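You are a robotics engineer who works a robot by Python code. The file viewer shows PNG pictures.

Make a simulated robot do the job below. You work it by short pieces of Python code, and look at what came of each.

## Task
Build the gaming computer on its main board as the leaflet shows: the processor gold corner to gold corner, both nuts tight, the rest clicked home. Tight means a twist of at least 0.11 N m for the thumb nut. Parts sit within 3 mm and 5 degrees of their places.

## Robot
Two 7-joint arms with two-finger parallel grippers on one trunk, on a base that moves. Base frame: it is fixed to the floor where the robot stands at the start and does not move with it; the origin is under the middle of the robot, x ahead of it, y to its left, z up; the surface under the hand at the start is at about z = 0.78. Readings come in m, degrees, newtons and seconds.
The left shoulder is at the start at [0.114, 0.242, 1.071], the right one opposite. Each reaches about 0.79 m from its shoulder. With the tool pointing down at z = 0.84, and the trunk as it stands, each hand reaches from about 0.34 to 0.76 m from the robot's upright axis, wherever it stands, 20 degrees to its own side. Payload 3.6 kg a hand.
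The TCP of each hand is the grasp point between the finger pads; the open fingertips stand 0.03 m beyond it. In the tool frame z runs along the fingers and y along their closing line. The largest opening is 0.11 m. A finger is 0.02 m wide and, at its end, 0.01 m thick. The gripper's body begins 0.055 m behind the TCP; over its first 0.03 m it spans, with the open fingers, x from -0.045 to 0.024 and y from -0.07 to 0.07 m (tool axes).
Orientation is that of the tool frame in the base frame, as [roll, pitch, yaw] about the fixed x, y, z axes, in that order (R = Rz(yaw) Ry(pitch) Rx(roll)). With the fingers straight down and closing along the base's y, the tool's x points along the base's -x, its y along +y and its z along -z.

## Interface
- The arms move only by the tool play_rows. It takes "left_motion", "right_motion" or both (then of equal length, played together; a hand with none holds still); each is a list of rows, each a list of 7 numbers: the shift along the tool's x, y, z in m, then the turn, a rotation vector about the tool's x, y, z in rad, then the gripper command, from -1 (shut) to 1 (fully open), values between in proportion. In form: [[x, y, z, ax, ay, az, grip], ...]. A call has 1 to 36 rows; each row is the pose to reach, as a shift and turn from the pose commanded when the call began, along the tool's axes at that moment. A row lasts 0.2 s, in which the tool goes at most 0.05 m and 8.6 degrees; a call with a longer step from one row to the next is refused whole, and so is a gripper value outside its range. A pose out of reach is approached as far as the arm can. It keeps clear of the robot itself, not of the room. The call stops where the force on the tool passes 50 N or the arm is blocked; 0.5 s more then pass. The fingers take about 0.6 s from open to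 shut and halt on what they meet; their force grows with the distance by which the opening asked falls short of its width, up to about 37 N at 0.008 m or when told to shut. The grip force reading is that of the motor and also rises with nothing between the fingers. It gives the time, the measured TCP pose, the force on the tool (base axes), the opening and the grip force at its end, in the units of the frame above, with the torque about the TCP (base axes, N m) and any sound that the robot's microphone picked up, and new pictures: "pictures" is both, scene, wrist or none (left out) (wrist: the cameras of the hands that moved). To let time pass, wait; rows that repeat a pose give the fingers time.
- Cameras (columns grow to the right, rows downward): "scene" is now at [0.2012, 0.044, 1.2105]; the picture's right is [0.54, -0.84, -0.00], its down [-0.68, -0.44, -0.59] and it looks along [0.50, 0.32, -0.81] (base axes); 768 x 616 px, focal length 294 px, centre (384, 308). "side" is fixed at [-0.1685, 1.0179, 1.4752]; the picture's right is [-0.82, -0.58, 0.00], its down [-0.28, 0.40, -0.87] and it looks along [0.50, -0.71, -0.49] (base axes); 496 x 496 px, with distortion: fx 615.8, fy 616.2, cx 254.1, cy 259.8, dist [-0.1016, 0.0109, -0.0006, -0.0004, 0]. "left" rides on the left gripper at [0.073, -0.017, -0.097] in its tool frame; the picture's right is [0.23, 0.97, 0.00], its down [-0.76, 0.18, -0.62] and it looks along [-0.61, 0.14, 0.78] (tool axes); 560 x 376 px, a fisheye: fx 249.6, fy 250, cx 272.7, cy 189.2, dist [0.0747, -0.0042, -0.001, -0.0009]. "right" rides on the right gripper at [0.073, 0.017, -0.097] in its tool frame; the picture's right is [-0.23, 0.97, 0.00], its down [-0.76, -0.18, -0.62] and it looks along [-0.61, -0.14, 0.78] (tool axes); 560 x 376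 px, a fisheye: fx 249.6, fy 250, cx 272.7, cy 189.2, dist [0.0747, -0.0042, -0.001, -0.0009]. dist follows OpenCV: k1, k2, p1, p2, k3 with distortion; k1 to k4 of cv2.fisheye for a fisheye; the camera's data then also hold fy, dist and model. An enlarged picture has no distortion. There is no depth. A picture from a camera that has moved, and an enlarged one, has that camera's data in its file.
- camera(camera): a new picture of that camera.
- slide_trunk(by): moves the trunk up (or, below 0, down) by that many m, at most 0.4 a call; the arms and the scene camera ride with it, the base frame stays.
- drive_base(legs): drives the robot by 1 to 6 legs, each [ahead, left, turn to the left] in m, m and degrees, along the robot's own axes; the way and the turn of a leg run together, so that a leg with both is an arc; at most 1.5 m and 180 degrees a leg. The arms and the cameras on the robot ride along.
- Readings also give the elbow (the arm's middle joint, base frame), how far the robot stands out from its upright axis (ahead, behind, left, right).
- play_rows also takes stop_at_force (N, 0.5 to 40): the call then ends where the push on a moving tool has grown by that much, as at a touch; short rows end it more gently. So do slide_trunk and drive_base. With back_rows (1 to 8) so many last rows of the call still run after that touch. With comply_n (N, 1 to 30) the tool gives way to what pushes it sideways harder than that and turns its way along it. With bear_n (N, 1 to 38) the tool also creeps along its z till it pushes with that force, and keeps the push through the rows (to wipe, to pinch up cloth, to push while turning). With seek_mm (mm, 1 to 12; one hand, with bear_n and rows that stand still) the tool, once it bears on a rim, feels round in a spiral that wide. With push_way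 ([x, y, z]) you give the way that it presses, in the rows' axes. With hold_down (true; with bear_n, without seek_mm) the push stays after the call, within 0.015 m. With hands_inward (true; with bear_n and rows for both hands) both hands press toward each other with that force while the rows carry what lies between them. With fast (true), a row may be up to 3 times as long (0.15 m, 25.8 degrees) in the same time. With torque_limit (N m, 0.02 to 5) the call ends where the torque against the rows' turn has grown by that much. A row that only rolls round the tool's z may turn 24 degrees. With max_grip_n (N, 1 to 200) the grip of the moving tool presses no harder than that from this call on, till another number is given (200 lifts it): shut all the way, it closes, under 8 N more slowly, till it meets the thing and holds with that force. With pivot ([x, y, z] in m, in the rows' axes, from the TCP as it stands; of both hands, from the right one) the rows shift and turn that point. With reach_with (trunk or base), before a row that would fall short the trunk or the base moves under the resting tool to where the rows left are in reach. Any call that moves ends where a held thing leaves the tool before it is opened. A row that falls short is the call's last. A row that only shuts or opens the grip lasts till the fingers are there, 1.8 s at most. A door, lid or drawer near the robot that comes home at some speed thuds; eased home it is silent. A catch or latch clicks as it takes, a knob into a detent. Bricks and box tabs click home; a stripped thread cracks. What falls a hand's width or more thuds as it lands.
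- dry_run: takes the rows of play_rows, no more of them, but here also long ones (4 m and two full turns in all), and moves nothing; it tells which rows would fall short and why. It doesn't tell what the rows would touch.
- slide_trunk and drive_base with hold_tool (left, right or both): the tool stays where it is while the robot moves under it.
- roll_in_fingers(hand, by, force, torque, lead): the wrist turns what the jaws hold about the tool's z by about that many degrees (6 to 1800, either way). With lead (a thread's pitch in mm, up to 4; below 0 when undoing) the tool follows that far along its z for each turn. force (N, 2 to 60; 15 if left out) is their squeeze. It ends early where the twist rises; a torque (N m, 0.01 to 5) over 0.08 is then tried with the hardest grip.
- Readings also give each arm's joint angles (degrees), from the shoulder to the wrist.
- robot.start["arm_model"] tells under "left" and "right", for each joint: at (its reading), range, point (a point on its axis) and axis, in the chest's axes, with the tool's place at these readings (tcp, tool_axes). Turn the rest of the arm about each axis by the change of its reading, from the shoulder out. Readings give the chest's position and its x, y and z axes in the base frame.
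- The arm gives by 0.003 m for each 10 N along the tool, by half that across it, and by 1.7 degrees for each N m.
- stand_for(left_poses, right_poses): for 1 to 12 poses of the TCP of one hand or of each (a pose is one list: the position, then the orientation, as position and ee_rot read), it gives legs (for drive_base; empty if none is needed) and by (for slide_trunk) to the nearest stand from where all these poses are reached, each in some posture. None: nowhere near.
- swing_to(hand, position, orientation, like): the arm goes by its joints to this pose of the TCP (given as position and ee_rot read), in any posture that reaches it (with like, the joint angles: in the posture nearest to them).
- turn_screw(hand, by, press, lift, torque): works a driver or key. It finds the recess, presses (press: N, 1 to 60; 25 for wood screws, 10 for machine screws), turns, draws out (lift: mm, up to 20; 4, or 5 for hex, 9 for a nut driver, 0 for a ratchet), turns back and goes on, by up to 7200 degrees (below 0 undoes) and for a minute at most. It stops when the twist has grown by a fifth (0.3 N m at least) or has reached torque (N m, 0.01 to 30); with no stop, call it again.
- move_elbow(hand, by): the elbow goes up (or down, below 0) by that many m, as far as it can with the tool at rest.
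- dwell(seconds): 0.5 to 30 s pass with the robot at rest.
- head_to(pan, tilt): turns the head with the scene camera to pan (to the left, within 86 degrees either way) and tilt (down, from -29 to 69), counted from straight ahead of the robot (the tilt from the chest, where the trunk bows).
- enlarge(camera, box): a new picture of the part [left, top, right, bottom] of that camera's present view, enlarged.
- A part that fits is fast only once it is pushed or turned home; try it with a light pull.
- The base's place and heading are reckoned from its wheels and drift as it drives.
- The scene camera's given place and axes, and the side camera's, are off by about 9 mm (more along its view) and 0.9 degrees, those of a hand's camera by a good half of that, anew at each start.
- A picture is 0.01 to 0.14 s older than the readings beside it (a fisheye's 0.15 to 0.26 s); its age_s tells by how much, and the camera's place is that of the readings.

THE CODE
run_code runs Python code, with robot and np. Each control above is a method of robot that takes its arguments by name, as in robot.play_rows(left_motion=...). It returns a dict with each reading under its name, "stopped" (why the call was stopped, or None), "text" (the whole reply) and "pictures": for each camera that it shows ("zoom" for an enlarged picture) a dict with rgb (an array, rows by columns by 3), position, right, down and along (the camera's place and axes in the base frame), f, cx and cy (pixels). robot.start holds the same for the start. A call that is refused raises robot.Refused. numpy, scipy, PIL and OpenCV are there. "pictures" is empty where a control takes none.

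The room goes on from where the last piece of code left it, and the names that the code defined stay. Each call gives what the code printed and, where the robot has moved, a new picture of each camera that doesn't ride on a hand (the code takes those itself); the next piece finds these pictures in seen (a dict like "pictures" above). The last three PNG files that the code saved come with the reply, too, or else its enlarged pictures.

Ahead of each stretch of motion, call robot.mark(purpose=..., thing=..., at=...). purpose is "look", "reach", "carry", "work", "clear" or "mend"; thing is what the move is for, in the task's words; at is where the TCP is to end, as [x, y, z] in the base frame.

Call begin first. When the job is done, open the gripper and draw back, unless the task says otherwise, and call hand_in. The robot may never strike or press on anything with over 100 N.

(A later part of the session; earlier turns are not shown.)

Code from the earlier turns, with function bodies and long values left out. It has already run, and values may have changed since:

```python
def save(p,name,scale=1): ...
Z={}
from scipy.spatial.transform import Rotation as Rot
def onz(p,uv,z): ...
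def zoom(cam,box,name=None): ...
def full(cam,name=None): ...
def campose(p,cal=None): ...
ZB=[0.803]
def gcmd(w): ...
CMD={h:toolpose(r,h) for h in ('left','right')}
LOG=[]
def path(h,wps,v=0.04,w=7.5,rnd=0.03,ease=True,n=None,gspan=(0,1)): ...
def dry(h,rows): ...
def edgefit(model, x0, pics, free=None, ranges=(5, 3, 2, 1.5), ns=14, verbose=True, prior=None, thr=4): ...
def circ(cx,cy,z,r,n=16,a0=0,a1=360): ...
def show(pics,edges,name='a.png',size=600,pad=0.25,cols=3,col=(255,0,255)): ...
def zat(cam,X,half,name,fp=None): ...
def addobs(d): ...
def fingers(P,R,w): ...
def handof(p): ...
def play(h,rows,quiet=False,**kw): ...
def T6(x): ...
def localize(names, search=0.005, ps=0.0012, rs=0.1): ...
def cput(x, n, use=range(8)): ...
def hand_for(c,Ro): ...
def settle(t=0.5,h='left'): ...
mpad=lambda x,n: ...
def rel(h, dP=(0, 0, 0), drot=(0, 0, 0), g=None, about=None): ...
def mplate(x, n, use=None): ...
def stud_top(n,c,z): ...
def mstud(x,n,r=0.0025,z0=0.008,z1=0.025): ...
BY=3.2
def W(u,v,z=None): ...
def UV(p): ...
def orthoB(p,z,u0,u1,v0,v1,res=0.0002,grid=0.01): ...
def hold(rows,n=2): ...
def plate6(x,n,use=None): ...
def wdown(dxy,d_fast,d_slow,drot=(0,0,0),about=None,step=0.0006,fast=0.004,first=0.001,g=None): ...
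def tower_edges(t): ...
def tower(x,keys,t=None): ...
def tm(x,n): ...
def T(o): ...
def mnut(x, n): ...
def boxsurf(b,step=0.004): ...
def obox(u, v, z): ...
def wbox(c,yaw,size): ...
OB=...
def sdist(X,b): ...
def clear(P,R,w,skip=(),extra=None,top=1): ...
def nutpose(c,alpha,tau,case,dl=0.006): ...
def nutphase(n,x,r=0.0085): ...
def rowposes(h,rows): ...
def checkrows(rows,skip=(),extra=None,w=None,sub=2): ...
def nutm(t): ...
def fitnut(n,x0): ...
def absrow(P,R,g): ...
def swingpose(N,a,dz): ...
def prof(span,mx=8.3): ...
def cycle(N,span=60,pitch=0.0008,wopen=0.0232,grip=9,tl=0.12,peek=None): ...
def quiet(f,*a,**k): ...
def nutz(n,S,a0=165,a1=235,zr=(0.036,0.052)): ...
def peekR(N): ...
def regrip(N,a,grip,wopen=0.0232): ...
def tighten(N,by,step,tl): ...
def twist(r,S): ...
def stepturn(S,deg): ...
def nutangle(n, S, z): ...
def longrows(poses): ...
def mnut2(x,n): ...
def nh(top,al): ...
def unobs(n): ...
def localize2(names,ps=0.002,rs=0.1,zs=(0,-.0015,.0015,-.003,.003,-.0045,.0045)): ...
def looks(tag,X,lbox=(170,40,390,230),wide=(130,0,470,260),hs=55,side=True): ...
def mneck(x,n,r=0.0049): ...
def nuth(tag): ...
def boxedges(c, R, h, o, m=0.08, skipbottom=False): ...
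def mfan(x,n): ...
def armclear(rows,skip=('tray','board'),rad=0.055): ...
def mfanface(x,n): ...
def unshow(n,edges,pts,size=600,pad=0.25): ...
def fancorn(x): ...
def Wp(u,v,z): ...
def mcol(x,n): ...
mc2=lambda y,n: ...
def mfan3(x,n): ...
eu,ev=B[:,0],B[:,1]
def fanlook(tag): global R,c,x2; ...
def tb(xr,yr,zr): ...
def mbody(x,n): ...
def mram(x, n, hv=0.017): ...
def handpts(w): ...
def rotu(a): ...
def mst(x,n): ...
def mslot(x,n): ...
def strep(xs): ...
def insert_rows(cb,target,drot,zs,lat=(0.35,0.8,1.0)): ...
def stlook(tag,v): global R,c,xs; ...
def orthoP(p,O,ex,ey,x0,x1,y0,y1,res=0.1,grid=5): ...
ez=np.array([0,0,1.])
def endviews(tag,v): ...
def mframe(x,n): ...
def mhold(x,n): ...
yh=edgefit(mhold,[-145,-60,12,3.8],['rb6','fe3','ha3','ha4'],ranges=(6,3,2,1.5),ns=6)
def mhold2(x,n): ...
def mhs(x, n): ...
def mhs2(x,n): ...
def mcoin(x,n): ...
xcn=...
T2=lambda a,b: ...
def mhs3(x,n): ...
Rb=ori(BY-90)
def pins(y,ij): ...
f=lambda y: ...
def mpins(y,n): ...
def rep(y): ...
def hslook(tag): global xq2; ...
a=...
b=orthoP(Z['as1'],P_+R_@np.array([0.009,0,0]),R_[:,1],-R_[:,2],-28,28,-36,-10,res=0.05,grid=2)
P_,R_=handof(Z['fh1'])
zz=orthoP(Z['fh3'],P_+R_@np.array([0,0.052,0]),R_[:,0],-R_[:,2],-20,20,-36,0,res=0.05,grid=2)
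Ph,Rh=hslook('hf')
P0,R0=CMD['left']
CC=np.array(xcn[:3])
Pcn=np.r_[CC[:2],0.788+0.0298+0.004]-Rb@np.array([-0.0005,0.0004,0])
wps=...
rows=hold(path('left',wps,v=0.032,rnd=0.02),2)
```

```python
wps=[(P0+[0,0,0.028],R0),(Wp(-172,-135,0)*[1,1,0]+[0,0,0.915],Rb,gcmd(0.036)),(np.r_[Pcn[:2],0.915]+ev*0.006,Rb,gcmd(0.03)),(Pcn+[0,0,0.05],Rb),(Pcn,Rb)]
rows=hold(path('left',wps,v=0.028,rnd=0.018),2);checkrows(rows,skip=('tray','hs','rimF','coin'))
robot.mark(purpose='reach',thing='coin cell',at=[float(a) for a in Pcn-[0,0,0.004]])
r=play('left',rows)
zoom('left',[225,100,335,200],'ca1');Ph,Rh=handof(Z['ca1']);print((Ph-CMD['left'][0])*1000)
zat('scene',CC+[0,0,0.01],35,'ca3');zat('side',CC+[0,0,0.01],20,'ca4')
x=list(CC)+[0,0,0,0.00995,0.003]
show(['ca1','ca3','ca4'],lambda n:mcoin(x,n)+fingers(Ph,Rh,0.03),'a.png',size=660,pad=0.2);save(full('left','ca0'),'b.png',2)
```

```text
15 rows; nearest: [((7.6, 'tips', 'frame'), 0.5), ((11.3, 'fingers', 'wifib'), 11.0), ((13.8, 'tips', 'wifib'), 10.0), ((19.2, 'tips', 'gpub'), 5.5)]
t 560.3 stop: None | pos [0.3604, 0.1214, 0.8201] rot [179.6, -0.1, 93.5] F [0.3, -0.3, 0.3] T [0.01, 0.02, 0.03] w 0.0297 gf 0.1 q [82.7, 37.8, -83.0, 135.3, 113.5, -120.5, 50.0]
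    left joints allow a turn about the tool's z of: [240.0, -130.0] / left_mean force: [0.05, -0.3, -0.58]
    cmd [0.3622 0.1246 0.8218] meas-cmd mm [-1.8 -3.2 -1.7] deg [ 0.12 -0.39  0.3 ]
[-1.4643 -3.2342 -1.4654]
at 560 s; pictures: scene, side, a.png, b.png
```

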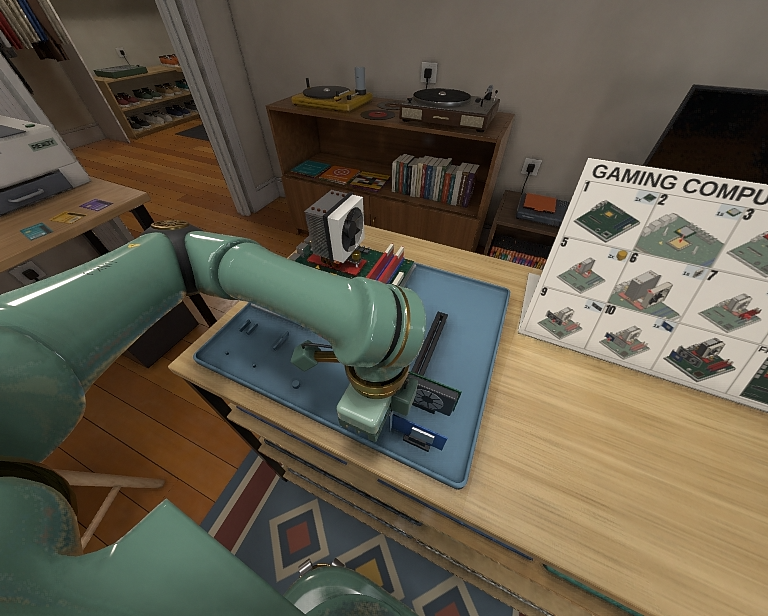

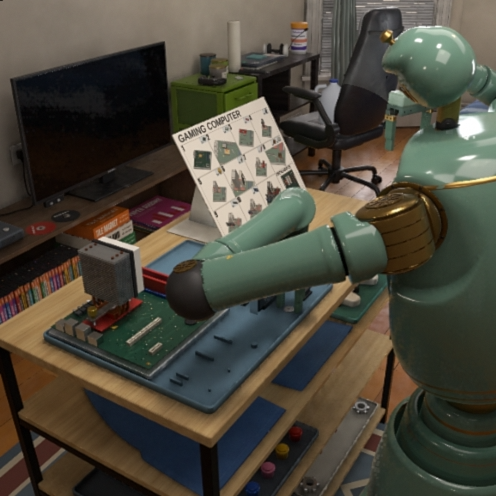

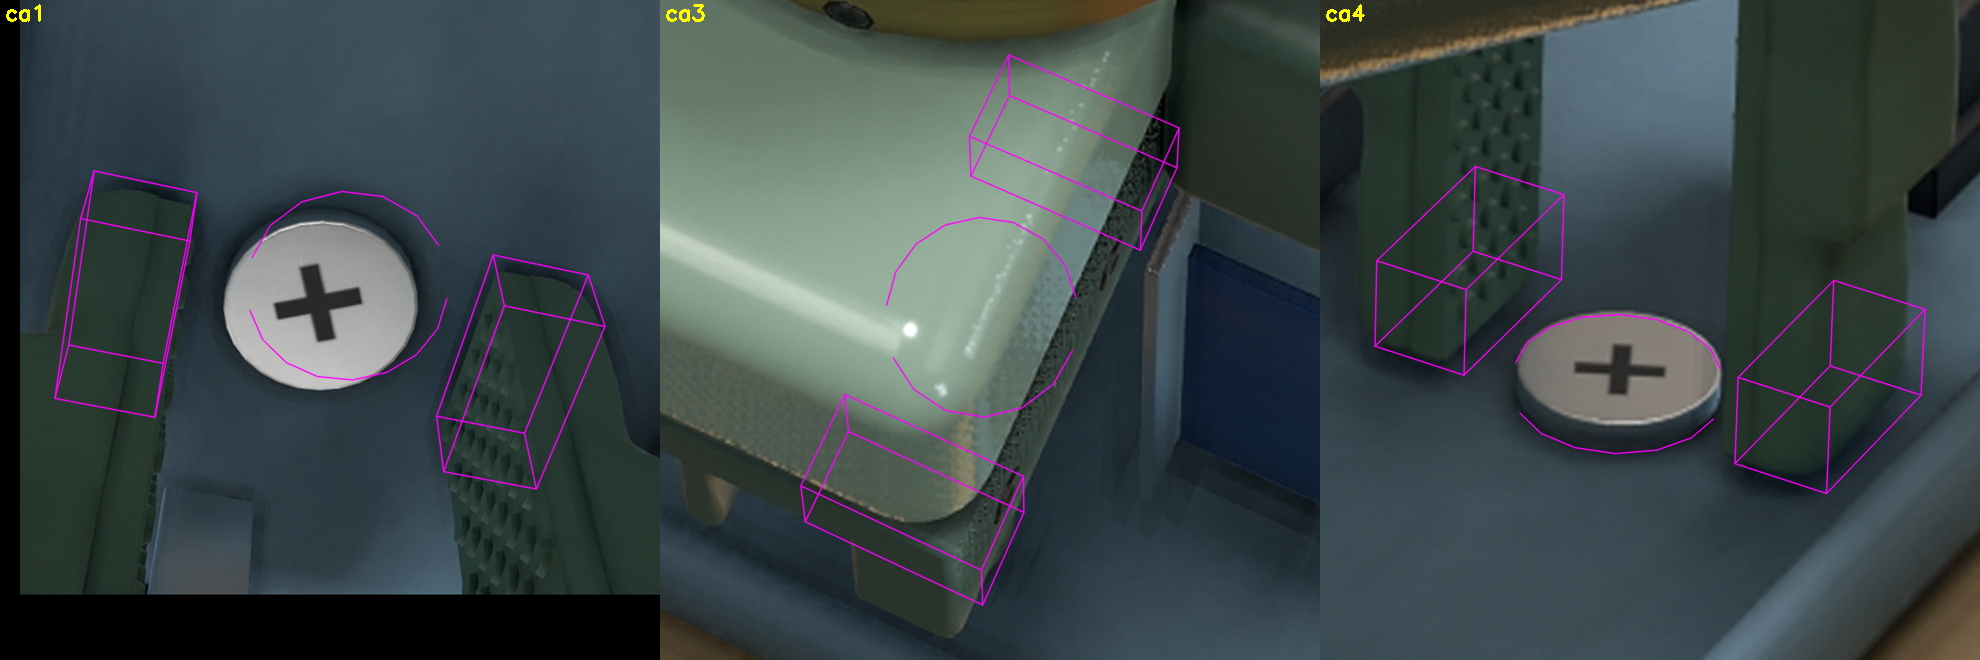

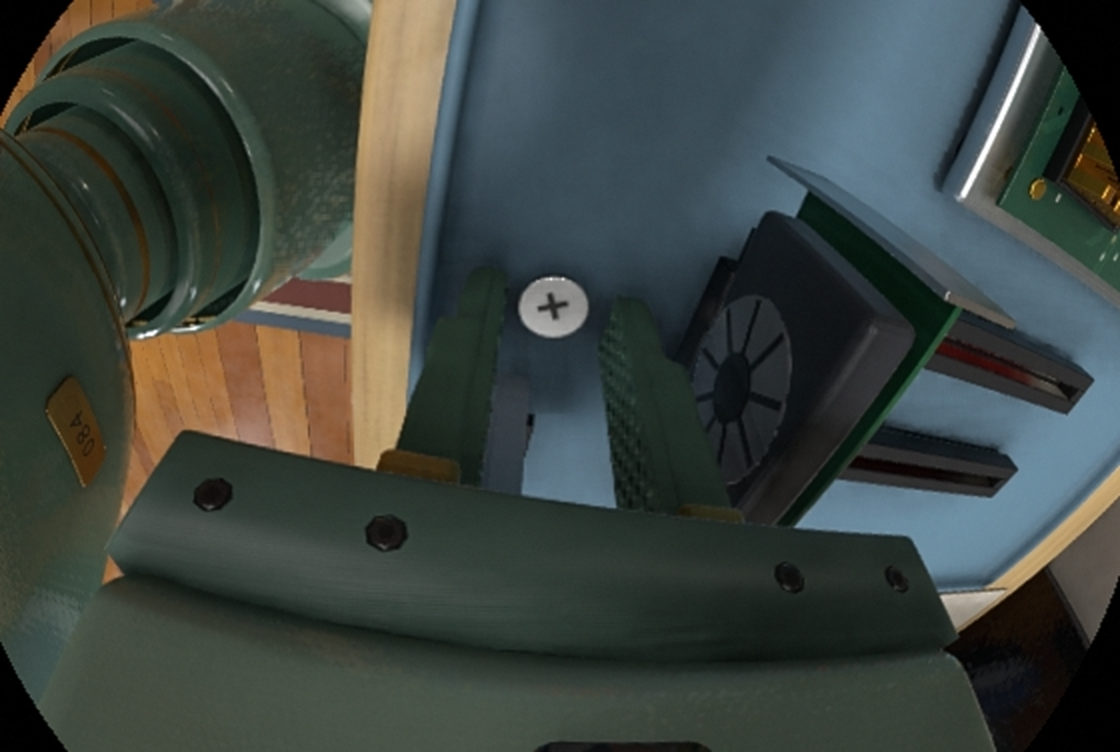

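```python
def mtop(x,n):
    c,R=T6(x);return [(c+R@p,c+R@q) for p,q in circ(0,0,0,x[6],20)]
uv=unshow('ca1',mcoin(x,'ca1')+fingers(Ph,Rh,0.03),[(321,305)],660,0.2)[0]
g=onz(Z['ca1'],uv,0.7912)
for rr in(0.0097,0.0098,0.0099,0.0100):
    y=edgefit(mtop,list(g)+[0,0,0,rr],['ca1'],free=[0,1,2],ranges=(5,3,2,1.5),ns=3,verbose=False);print(rr,np.round(Rh.T@(y[:3]-Ph)*1000,2),y[:3])
y3=edgefit(mtop,list(CC)+[0,0,0,0.0099],['co3'],free=[0,1,6],ranges=(3,2,1.5),ns=3)
show(['ca1','co3'],lambda n:mtop(y if n=='ca1' else y3,n),'a.png',size=700,pad=0.3)
```

```text
0.0097 [ 1.59 -0.67 27.41] [0.3602 0.123  0.7929]
0.0098 [ 0.88 -0.49 28.66] [0.3604 0.1223 0.7917]
0.0099 [ 0.17 -0.32 29.92] [0.3606 0.1216 0.7904]
0.01 [-0.53 -0.14 31.17] [0.3608 0.1209 0.7892]
fit [0.3627 0.1242 0.7912 0.     0.     0.     0.0098] {'co3': (60, 0.15)}
at 560 s; pictures: a.png
```

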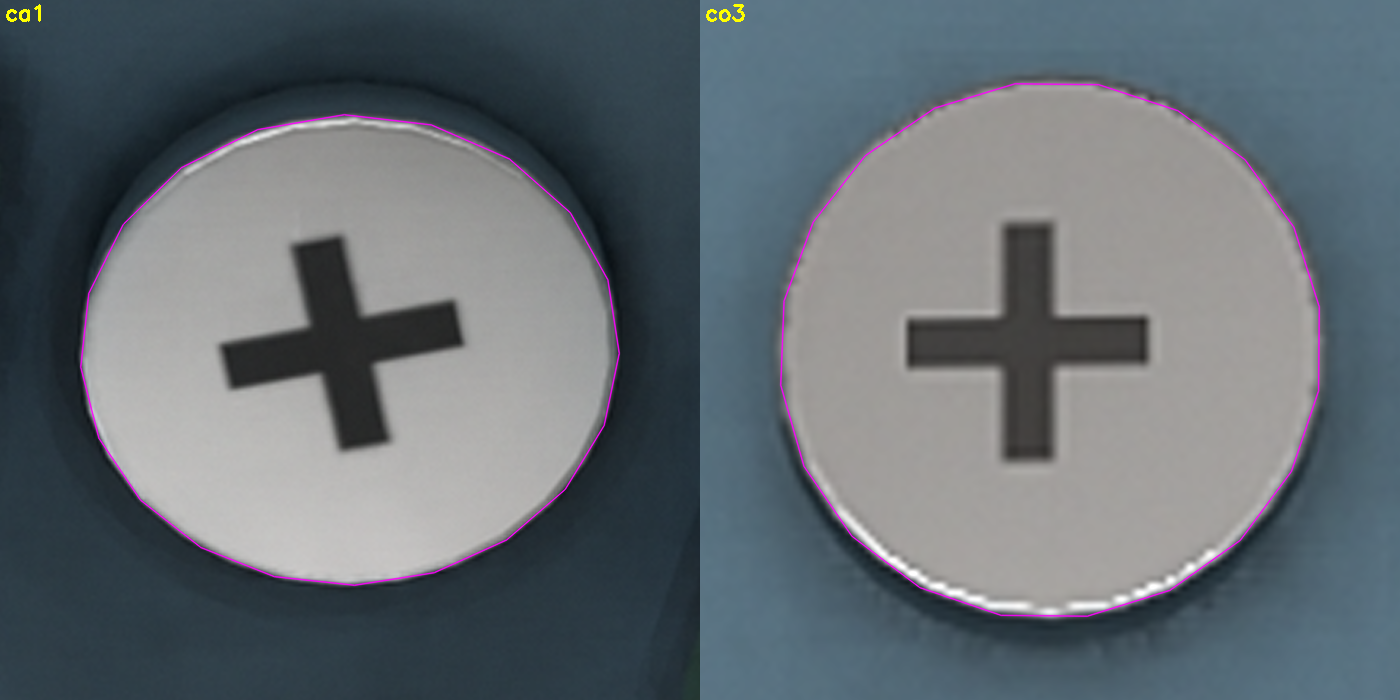

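```python
CMD['left']=(Ph,Rh)
d=Rh@np.array([0.001,-0.0008,0]);drot=np.degrees(Rot.from_matrix(Rb@Rh.T).as_rotvec());tipc=Ph+Rh[:,2]*0.03
rows=hold([rel('left',d*k+[0,0,-z/1000],drot*k,about=tipc,g=gcmd(0.025)) for k,z in((0.7,1.0),(1,2.2),(1,3.1),(1,3.8))],2)
r=play('left',rows)
def coinlook(tag):
    global y
    zoom('left',[225,100,335,200],tag+'1');Ph,Rh=handof(Z[tag+'1']);zat('side',Ph+Rh[:,2]*0.027,20,tag+'4')
    y=edgefit(mtop,list(Ph+Rh@CT)+[0,0,0,0.00985],[tag+'1'],free=[0,1,2],ranges=(12,6,3,2,1.5),ns=3,verbose=False)
    print('coin in tool',np.round(Rh.T@(y[:3]-Ph)*1000,2))
    show([tag+'1',tag+'4'],lambda n:mtop(y,n),'a.png',size=800,pad=1.3);return Ph,Rh
CT=np.array([-0.0005,0.0004,0.0267])
Ph,Rh=coinlook('cb')
```

```text
t 561.6 stop: None | pos [0.3623, 0.1237, 0.8178] rot [-179.8, 0.2, 93.1] F [1.0, 0.3, 0.3] T [-0.01, 0.02, -0.01] w 0.0246 gf 0.0 q [82.0, 38.2, -82.7, 135.0, 113.1, -120.1, 48.5]
    left joints allow a turn about the tool's z of: [240.0, -130.0] / left_mean force: [0.51, -0.32, 0.41]
    cmd [0.3601 0.1224 0.8165] meas-cmd mm [2.2 1.3 1.3] deg [-0.21  0.19 -0.1 ]
coin in tool [ 0.73  0.86 26.18]
at 562 s; pictures: scene, side, a.png
```

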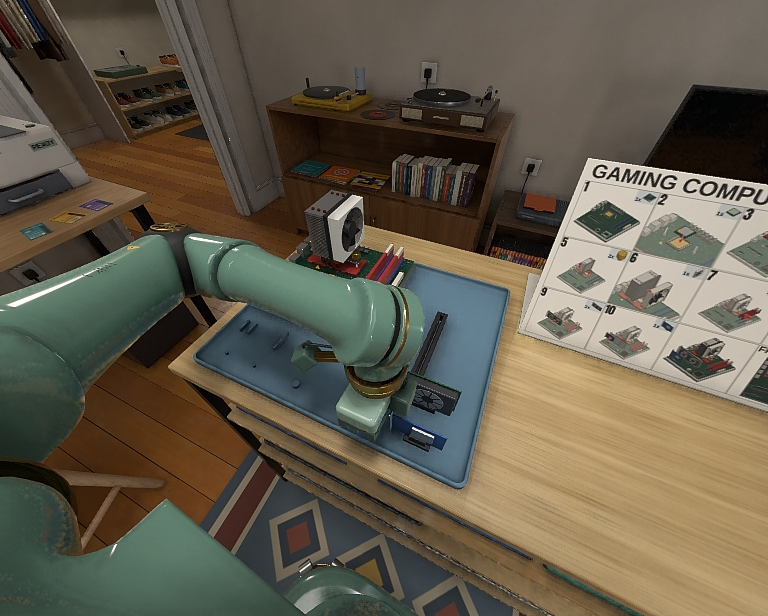

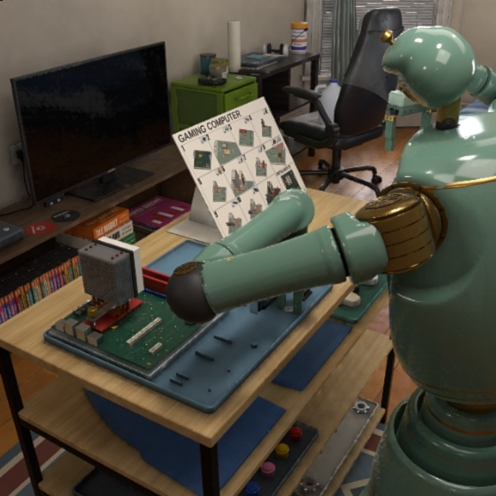

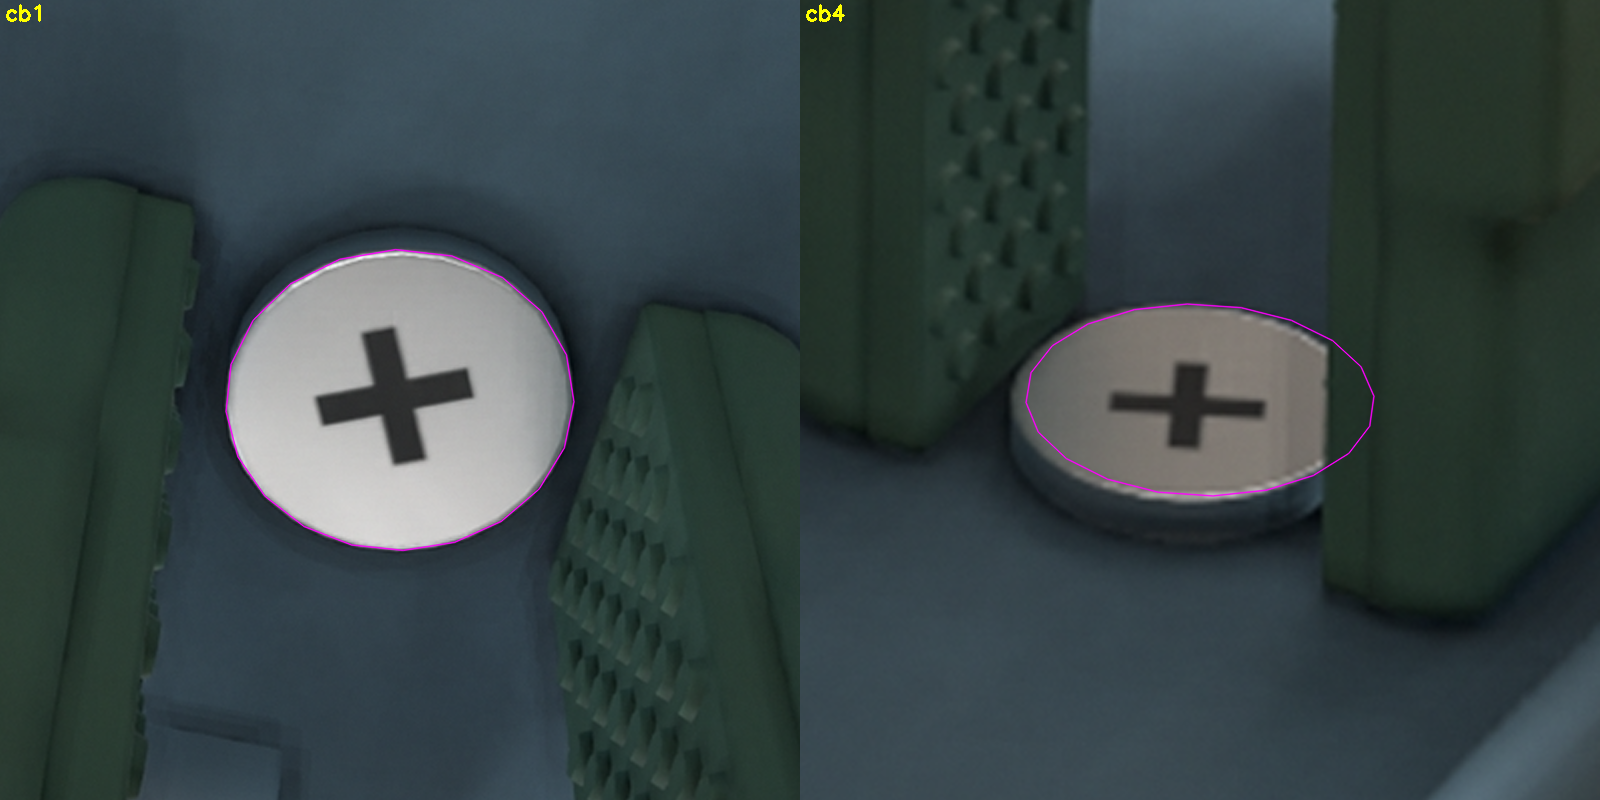

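```python
row=rel('left',Rh@np.array([0.0005,0.0003,0])+[0,0,-0.0007])
r=play('left',[row,row[:6]+[-1.0]],max_grip_n=14)
CT=np.array([0.0003,0.0004,0.0262]);Ph,Rh=coinlook('cc')
```

```text
t 563.1 stop: None | pos [0.3624, 0.1242, 0.8177] rot [-179.9, 0.1, 93.1] F [-0.3, 1.0, 4.6] T [0.06, 0.02, 0.0] w 0.0192 gf 11.1 q [82.0, 38.2, -82.7, 135.0, 113.1, -120.2, 48.4]
    left joints allow a turn about the tool's z of: [240.0, -130.0]
    cmd [0.3604 0.1229 0.8158] meas-cmd mm [2.  1.3 1.9] deg [-0.11  0.09 -0.1 ]
coin in tool [-0.42  0.33 25.96]
at 563 s; pictures: scene, side, a.png
```

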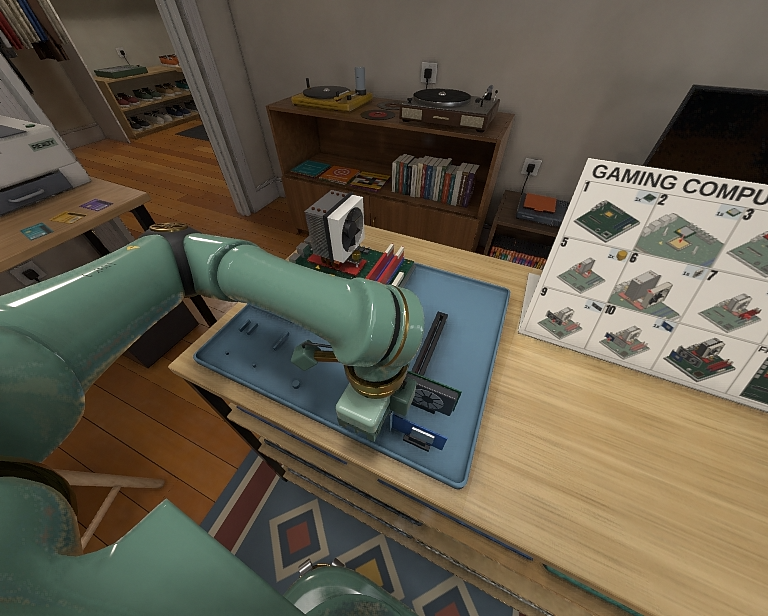

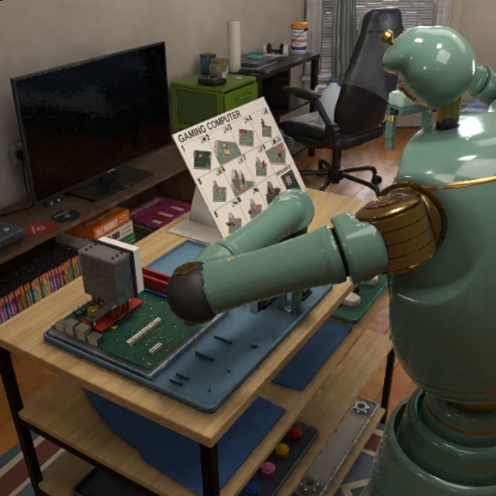

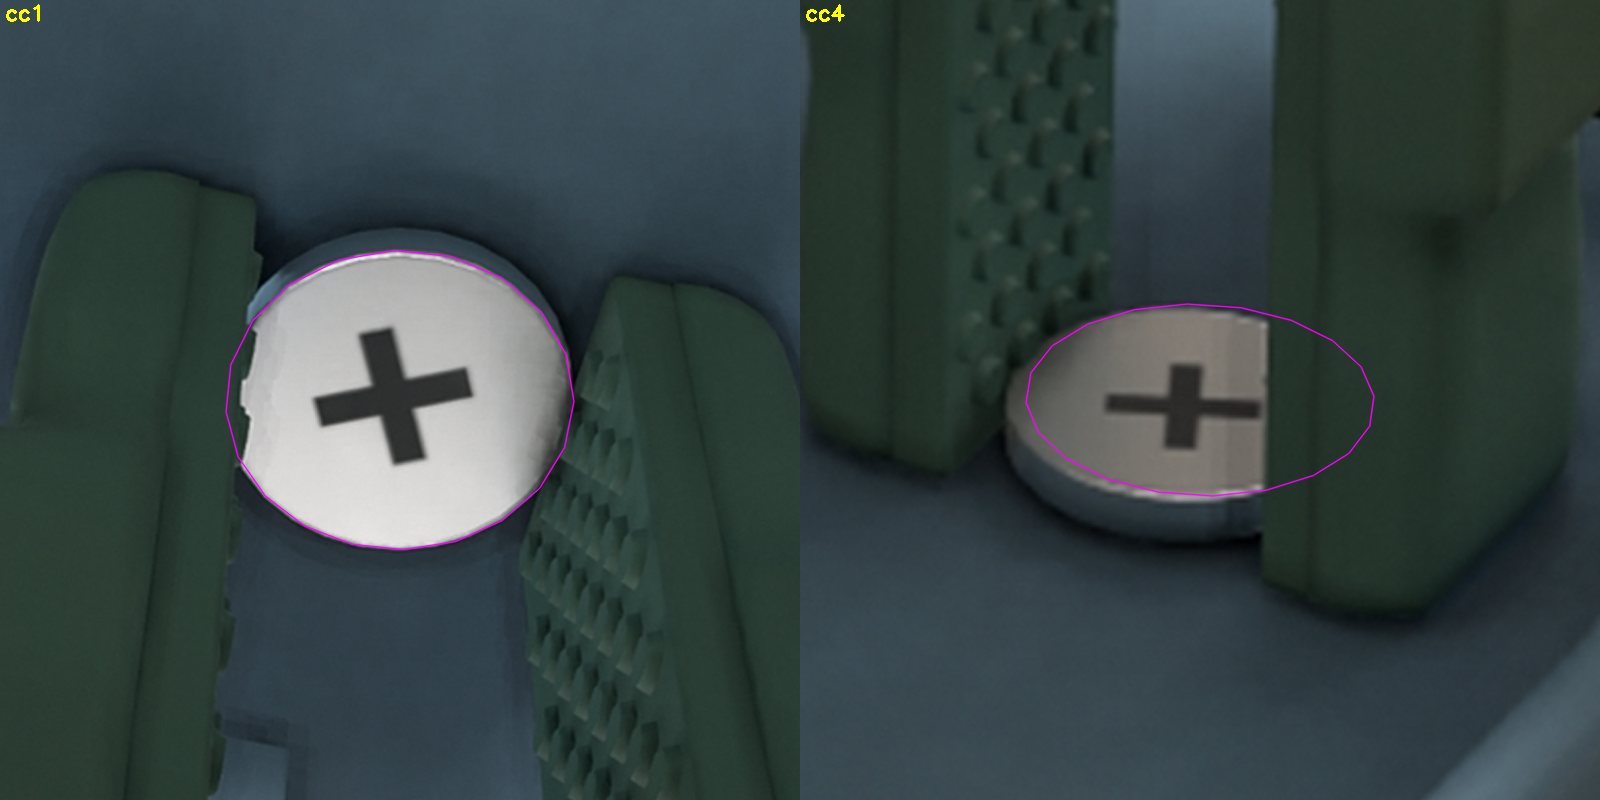

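```python
CT=np.array([-0.0004,0.00033,0.026]);OB.pop('coin')
Pt=CC-Rh@CT;CMD['left']=(Pt-[0,0,0.0018],Rh)
an=np.linspace(0,2*np.pi,16,endpoint=False);CX=CT+np.vstack([np.c_[.01*np.cos(an),.01*np.sin(an),np.full(16,z)] for z in(0,.0032)])
Pq=Wp(-144.83,-59.83,3.5+4.0+3.2)-Rb@CT
wps=[(Pt+[0,0,0.012],Rb),(Wp(-264,-135,10)-Rb@CT,Rb),(Wp(-185,-68,20)-Rb@CT,Rb),(Pq+[0,0,0.006]-eu*0.004,Rb),(Pq,Rb)]
rows=hold(path('left',wps,v=0.03,rnd=0.03),2);checkrows(rows,skip=[('held','tray'),('tips','tray')],extra=CX,w=0.02);armclear(rows)
robot.mark(purpose='carry',thing='coin cell',at=[float(a) for a in Pq])
r=play('left',rows)
Ph,Rh=looks('cd',Wp(-145,-60,10),lbox=(225,90,335,200),wide=(130,0,470,260),hs=30,side=True)
x=list(Ph+Rh@CT)+[0,0,0,0.00985,0.003]
show(['cd1','cd3','cd4'],lambda n:mtop(x,n)+mhold(yh,n),'a.png',size=660,pad=0.6)
```

```text
13 rows; nearest: [((3.2, 'tips', 'holder'), 11.0), ((10.1, 'fingers', 'gpub'), 4.0), ((11.0, 'tips', 'rimF'), 0.5), ((14.7, 'tips', 'board'), 8.0)]
arm nearest (77, 'collar', 10) end q [  80.   61.  -67.  115.  120. -118.    4.] elbow [0.274 0.501 1.013]
t 565.8 stop: None | pos [0.4756, 0.2953, 0.852] rot [-179.9, 0.1, 93.4] F [-0.5, 0.1, -0.6] T [0.0, 0.0, -0.02] w 0.0192 gf 11.5 q [80.7, 61.5, -67.7, 115.9, 119.7, -117.5, 4.6]
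    left joints allow a turn about the tool's z of: [200.0, -170.0] / left_mean force: [0.76, 0.08, -0.41]
    cmd [0.4768 0.2956 0.8488] meas-cmd mm [-1.2 -0.3  3.2] deg [-0.11  0.09  0.2 ]
cd1 4 matched 4 shift mm [ 0.03 -0.02] | cd2 49 matched 48 shift mm [-0.03  0.01] | localized ['cd1', 'cd2'] [ 0.64 -1.28 -0.49] [ 0.068 -0.162 -0.061] rms 0.09
cd3 17 matched 15 shift mm [0.6  0.68] | localized ['cd3'] [-0.39 -0.43  0.38] [0.01  0.011 0.056] rms 0.5
cd4 no match | localized ['cd4'] [0. 0. 0.] [0. 0. 0.] rms nan
hand [0.4754 0.2967 0.8506] hand-cmd [-1.4   1.15  1.75] [-0.03  0.4   0.21]
at 566 s; pictures: scene, side, a.png
```

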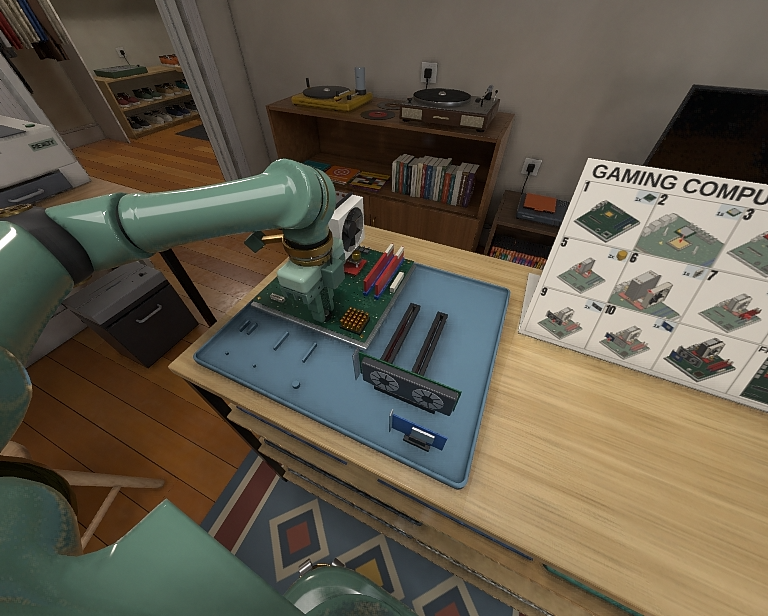

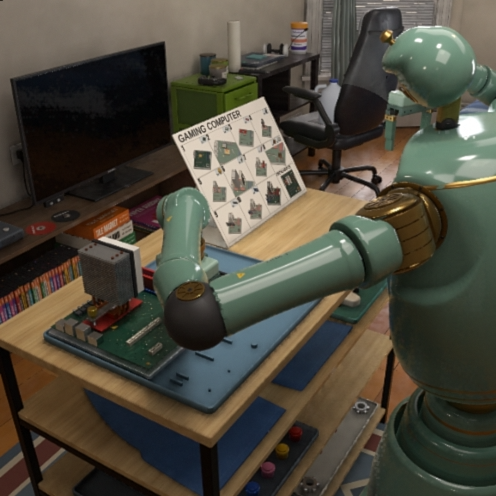

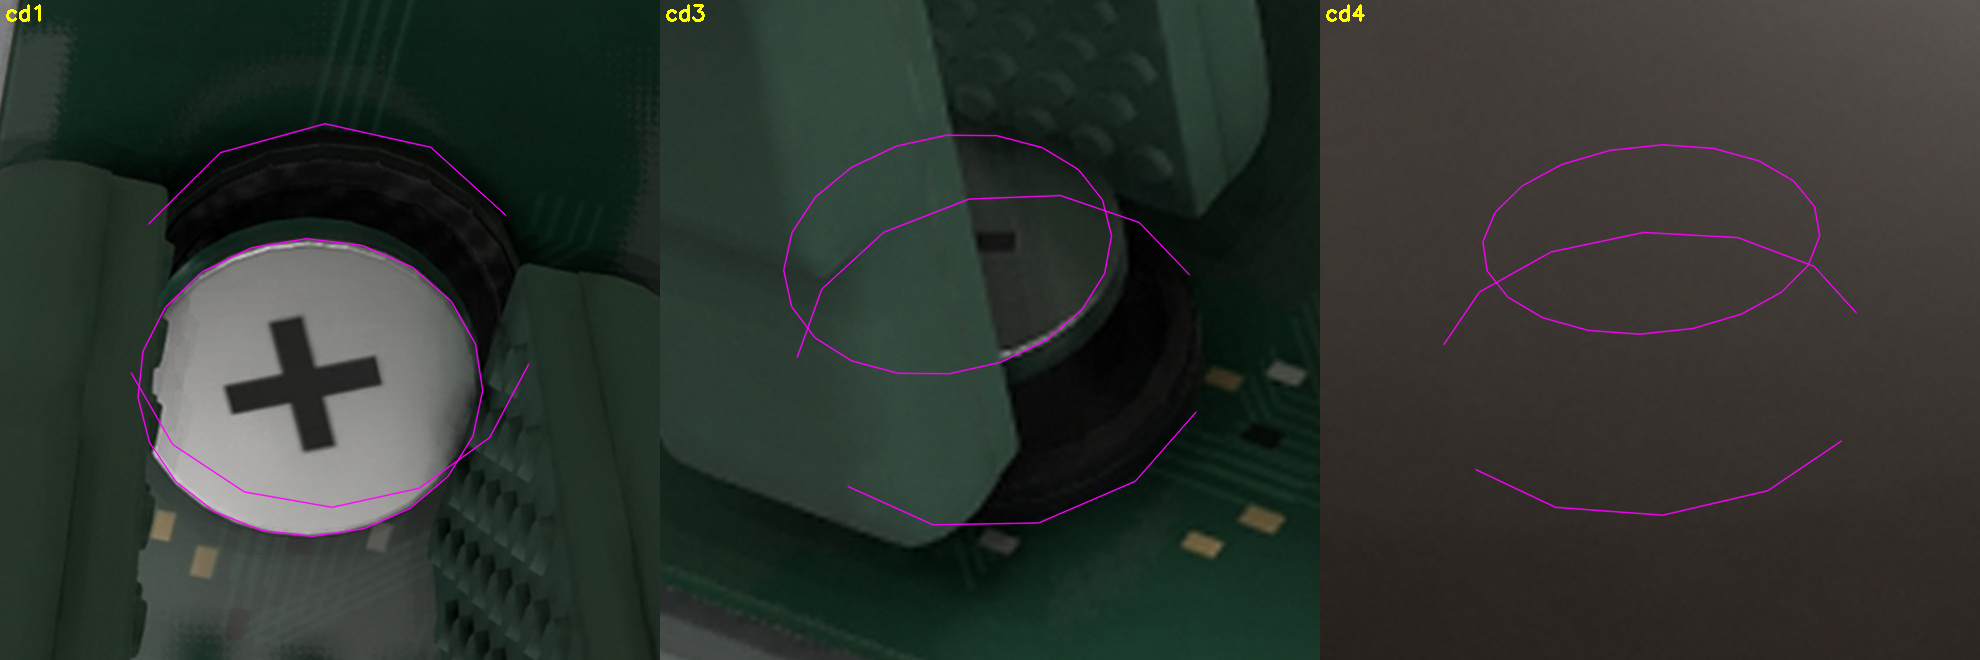

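```python
def coinfit(tag,x0):
    zat('scene',Wp(-110,-40,0),70,tag+'5');unobs(tag+'3');quiet(localize,[tag+'5']);zat('scene',Wp(-145,-62,6),14,tag+'6')
    def m(x,n):
        c,R=T6(x);o=R.T@(campose(Z[n])[0]-c);a=np.degrees(np.arctan2(o[1],o[0]))
        if n[-1]=='1': E=circ(0,0,0,x[6],6,a-50,a+60)+circ(0,0,0,x[6],6,a+135,a+235)+circ(0,0,-x[7],x[6],4,a-40,a+40)
        else: E=circ(0,0,0,x[6],4,a+25,a+110)+circ(0,0,-x[7],x[6],3,a+28,a+75)
        return [(c+R@p,c+R@q) for p,q in E]
    x=edgefit(m,x0,[tag+'1',tag+'6'],free=[0,1,2],ranges=(5,3,2,1.5),ns=4)
    print('coin uvz',np.round(np.r_[UV(x),x[2]-ZB[0]]*1000,2),'in tool',np.round(Rh.T@(x[:3]-Ph)*1000,2))
    show([tag+'1',tag+'6'],lambda n:m(x,n)+circ(*Wp(yh[0],yh[1],3.4),0.01215,24)+circ(*Wp(yh[0],yh[1],3.4),0.01035,24),'a.png',size=900,pad=0.3)
    ims=[orthoB(Z[n],ZB[0]+0.0034,-0.162,-0.128,-0.077,-0.043,res=0.00004,grid=0.002) for n in(tag+'1',tag+'6')]
    save(np.clip(255*(np.hstack(ims)/255.)**0.5,0,255),'b.png');return x
xk=coinfit('cd',list(Ph+Rh@CT)+[0,0,0,0.00985,0.003])
```

```text
fit [0.4755 0.2961 0.8244 0.     0.     0.     0.0098 0.003 ] {'cd1': (61, 0.4), 'cd6': (13, 0.77)}
coin uvz [-146.36  -58.8    12.22] in tool [-0.59  0.32 26.23]
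at 566 s; pictures: a.png, b.png
```

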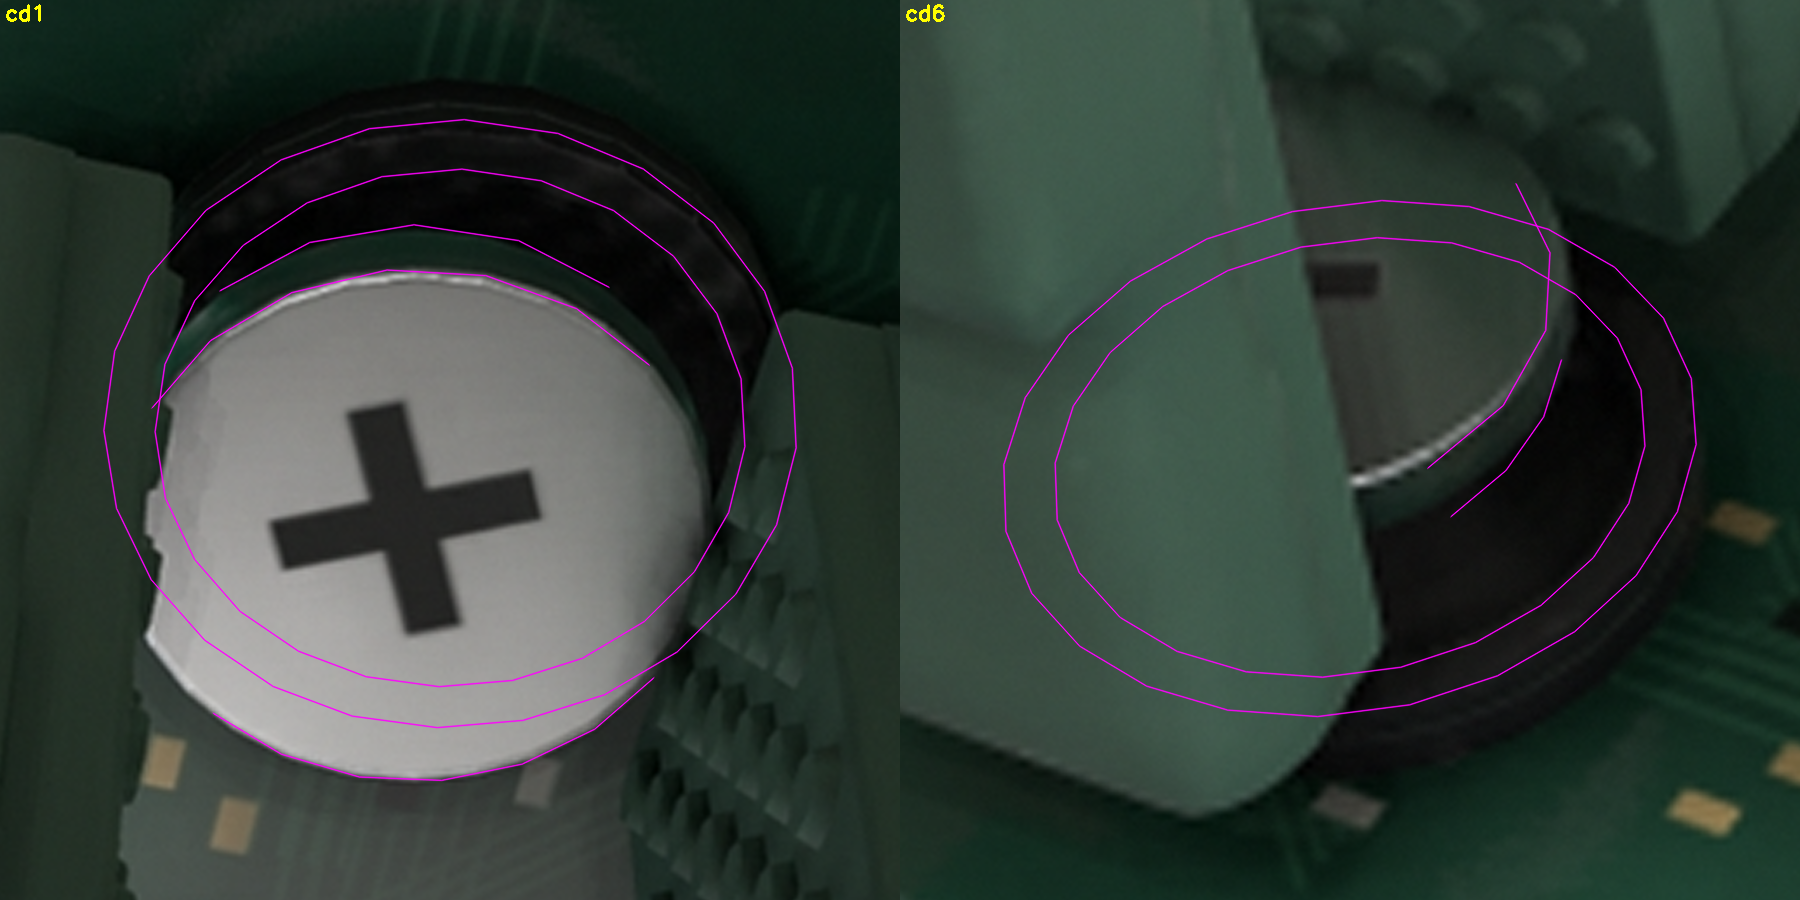

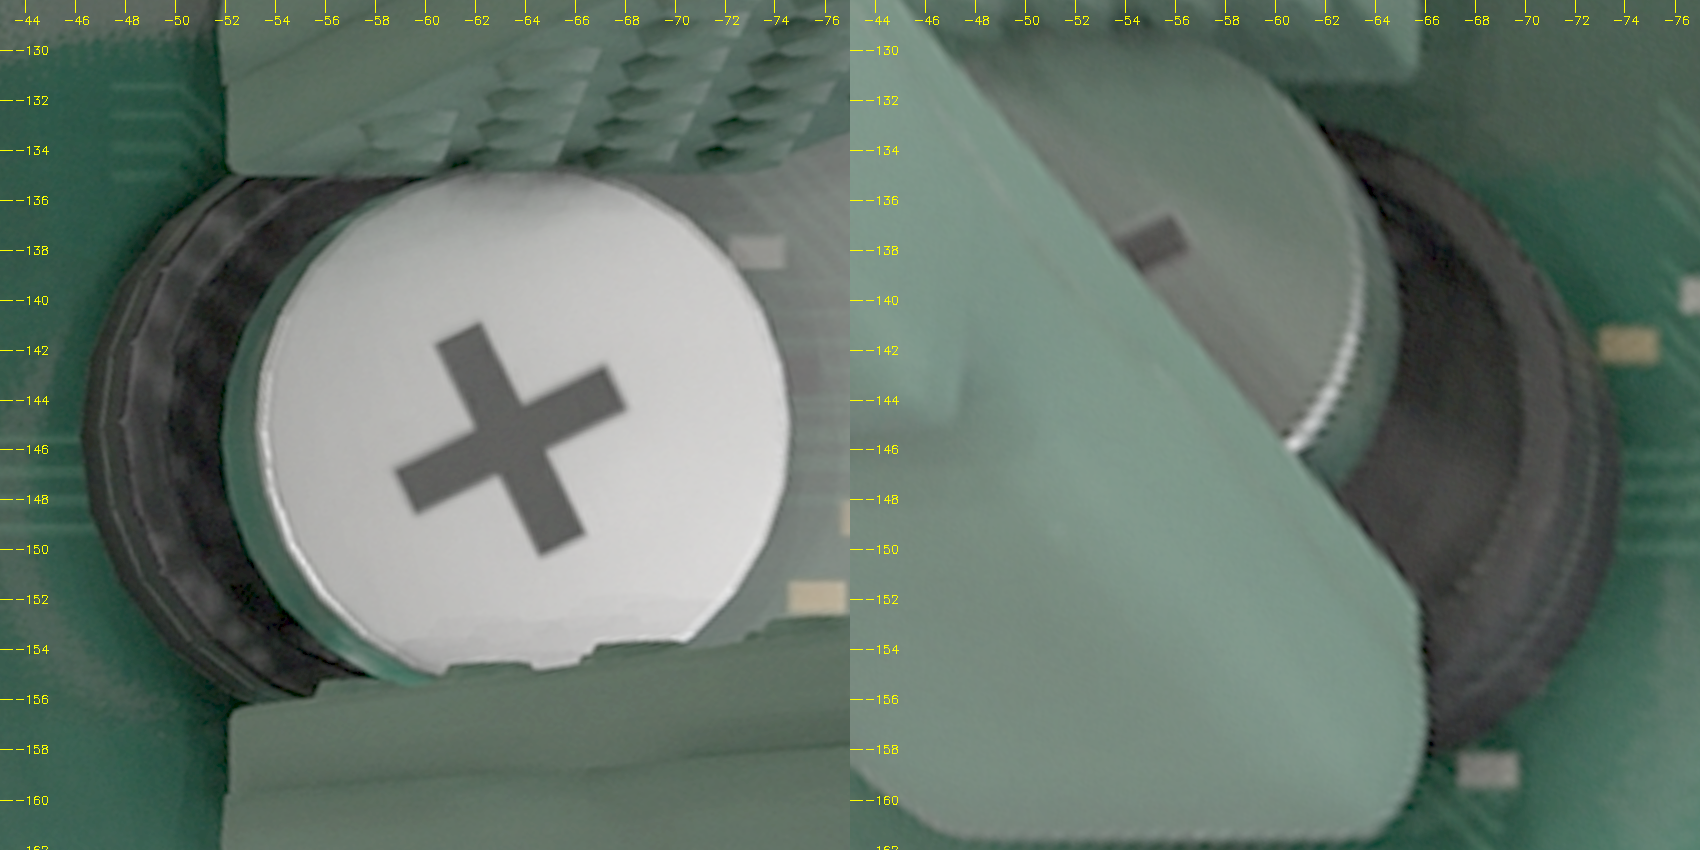

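```python
CMD['left']=(Ph.copy(),Rh.copy())
d=eu*0.00153+ev*(-0.0011)+ez*(-0.0044)
Pt=Ph+d
robot.mark(purpose='carry',thing='coin cell',at=list(map(float,Pt)))
rows=[absrow(Ph+d*0.4,Rh,-1),absrow(Ph+d*0.8,Rh,-1),absrow(Pt,Rh,-1)] if False else path('left',[(Pt,Rh,-1)],v=0.002)
print(np.round(rows,4))
r=play('left',hold(rows,2))
print(r['text'][:600])
o=looks('ce',Wp(-145,-60,6),lbox=(225,90,335,200),hs=30,side=False)
print(o)
```

```text
[[-0.0001  0.0002  0.0004  0.     -0.      0.     -1.    ]
 [-0.0004  0.0005  0.0015  0.     -0.      0.     -1.    ]
 [-0.0007  0.001   0.0029  0.     -0.      0.     -1.    ]
 [-0.001   0.0014  0.004   0.     -0.      0.     -1.    ]
 [-0.0011  0.0016  0.0044  0.     -0.      0.     -1.    ]]
t 567.3 stop: None | pos [0.4774, 0.2945, 0.846] rot [-179.9, 0.1, 93.4] F [-0.2, 0.5, -0.4] T [0.01, 0.06, -0.01] w 0.0192 gf 11.3 q [80.1, 61.1, -67.7, 115.4, 118.7, -116.9, 4.2]
    left joints allow a turn about the tool's z of: [200.0, -170.0] / left_mean force: [-0.09, -0.17, 0.22]
    cmd [0.477  0.2957 0.8462] meas-cmd mm [ 0.4 -1.2 -0.2] deg [-0.07 -0.31 -0.01]
time_s: 567.3
left_position: [0.4774, 0.2945, 0.846]
left_ee_rot: [-179.9, 0.1, 93.4]
left_contact_force: [-0.2, 0.5, -0.4]
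left_mean force: [-0.09, -0.17, 0.22]
left_wrist_torque: [0.01, 0.06, -0.01]
left_gripper_width: 0.0192
left_grip_force: 11.3
left_joint angles: [80.1, 61.1, -67.7, 115.4, 118.7, -116.9, 4.2]
left_elbow: [0.2733, 0.5006, 1.0146]
right_position: [0.3313, -0.3582, 1.0407]
right_ee_rot: [180.0, 0.0, 160.2]
right_contact_force: [0.4, 1.0, 0.5]
right_mean force: [-0.28, -0.01, 0.03]
right_wrist_torque: [-0.03, 0.0, 0.0]
right_gripper_width: 0.1101
right_grip_force: 0.1
right_j
ce1 3 matched 3 shift mm [ 0.03 -0.02] | ce2 47 matched 46 shift mm [-0.03  0.01] | localized ['ce1', 'ce2'] [ 1.79 -0.16  0.68] [ 0.117 -0.087 -0.034] rms 0.09
ce3 13 matched 12 shift mm [0.58 0.58] | localized ['ce3'] [-0.37 -0.58  0.32] [-0.009  0.016  0.059] rms 0.07
hand [0.4776 0.2956 0.8462] hand-cmd [ 0.66 -0.1   0.06] [-0.   -0.16  0.01]
(array([0.4776, 0.2956, 0.8462]), array([[-0.0596,  0.9982, -0.0041],
       [ 0.9982,  0.0596, -0.0007],
       [-0.0004, -0.0042, -1.    ]]))
at 567 s; pictures: scene, side, 785_zoom.png, 786_zoom.png, 787_zoom.png
```

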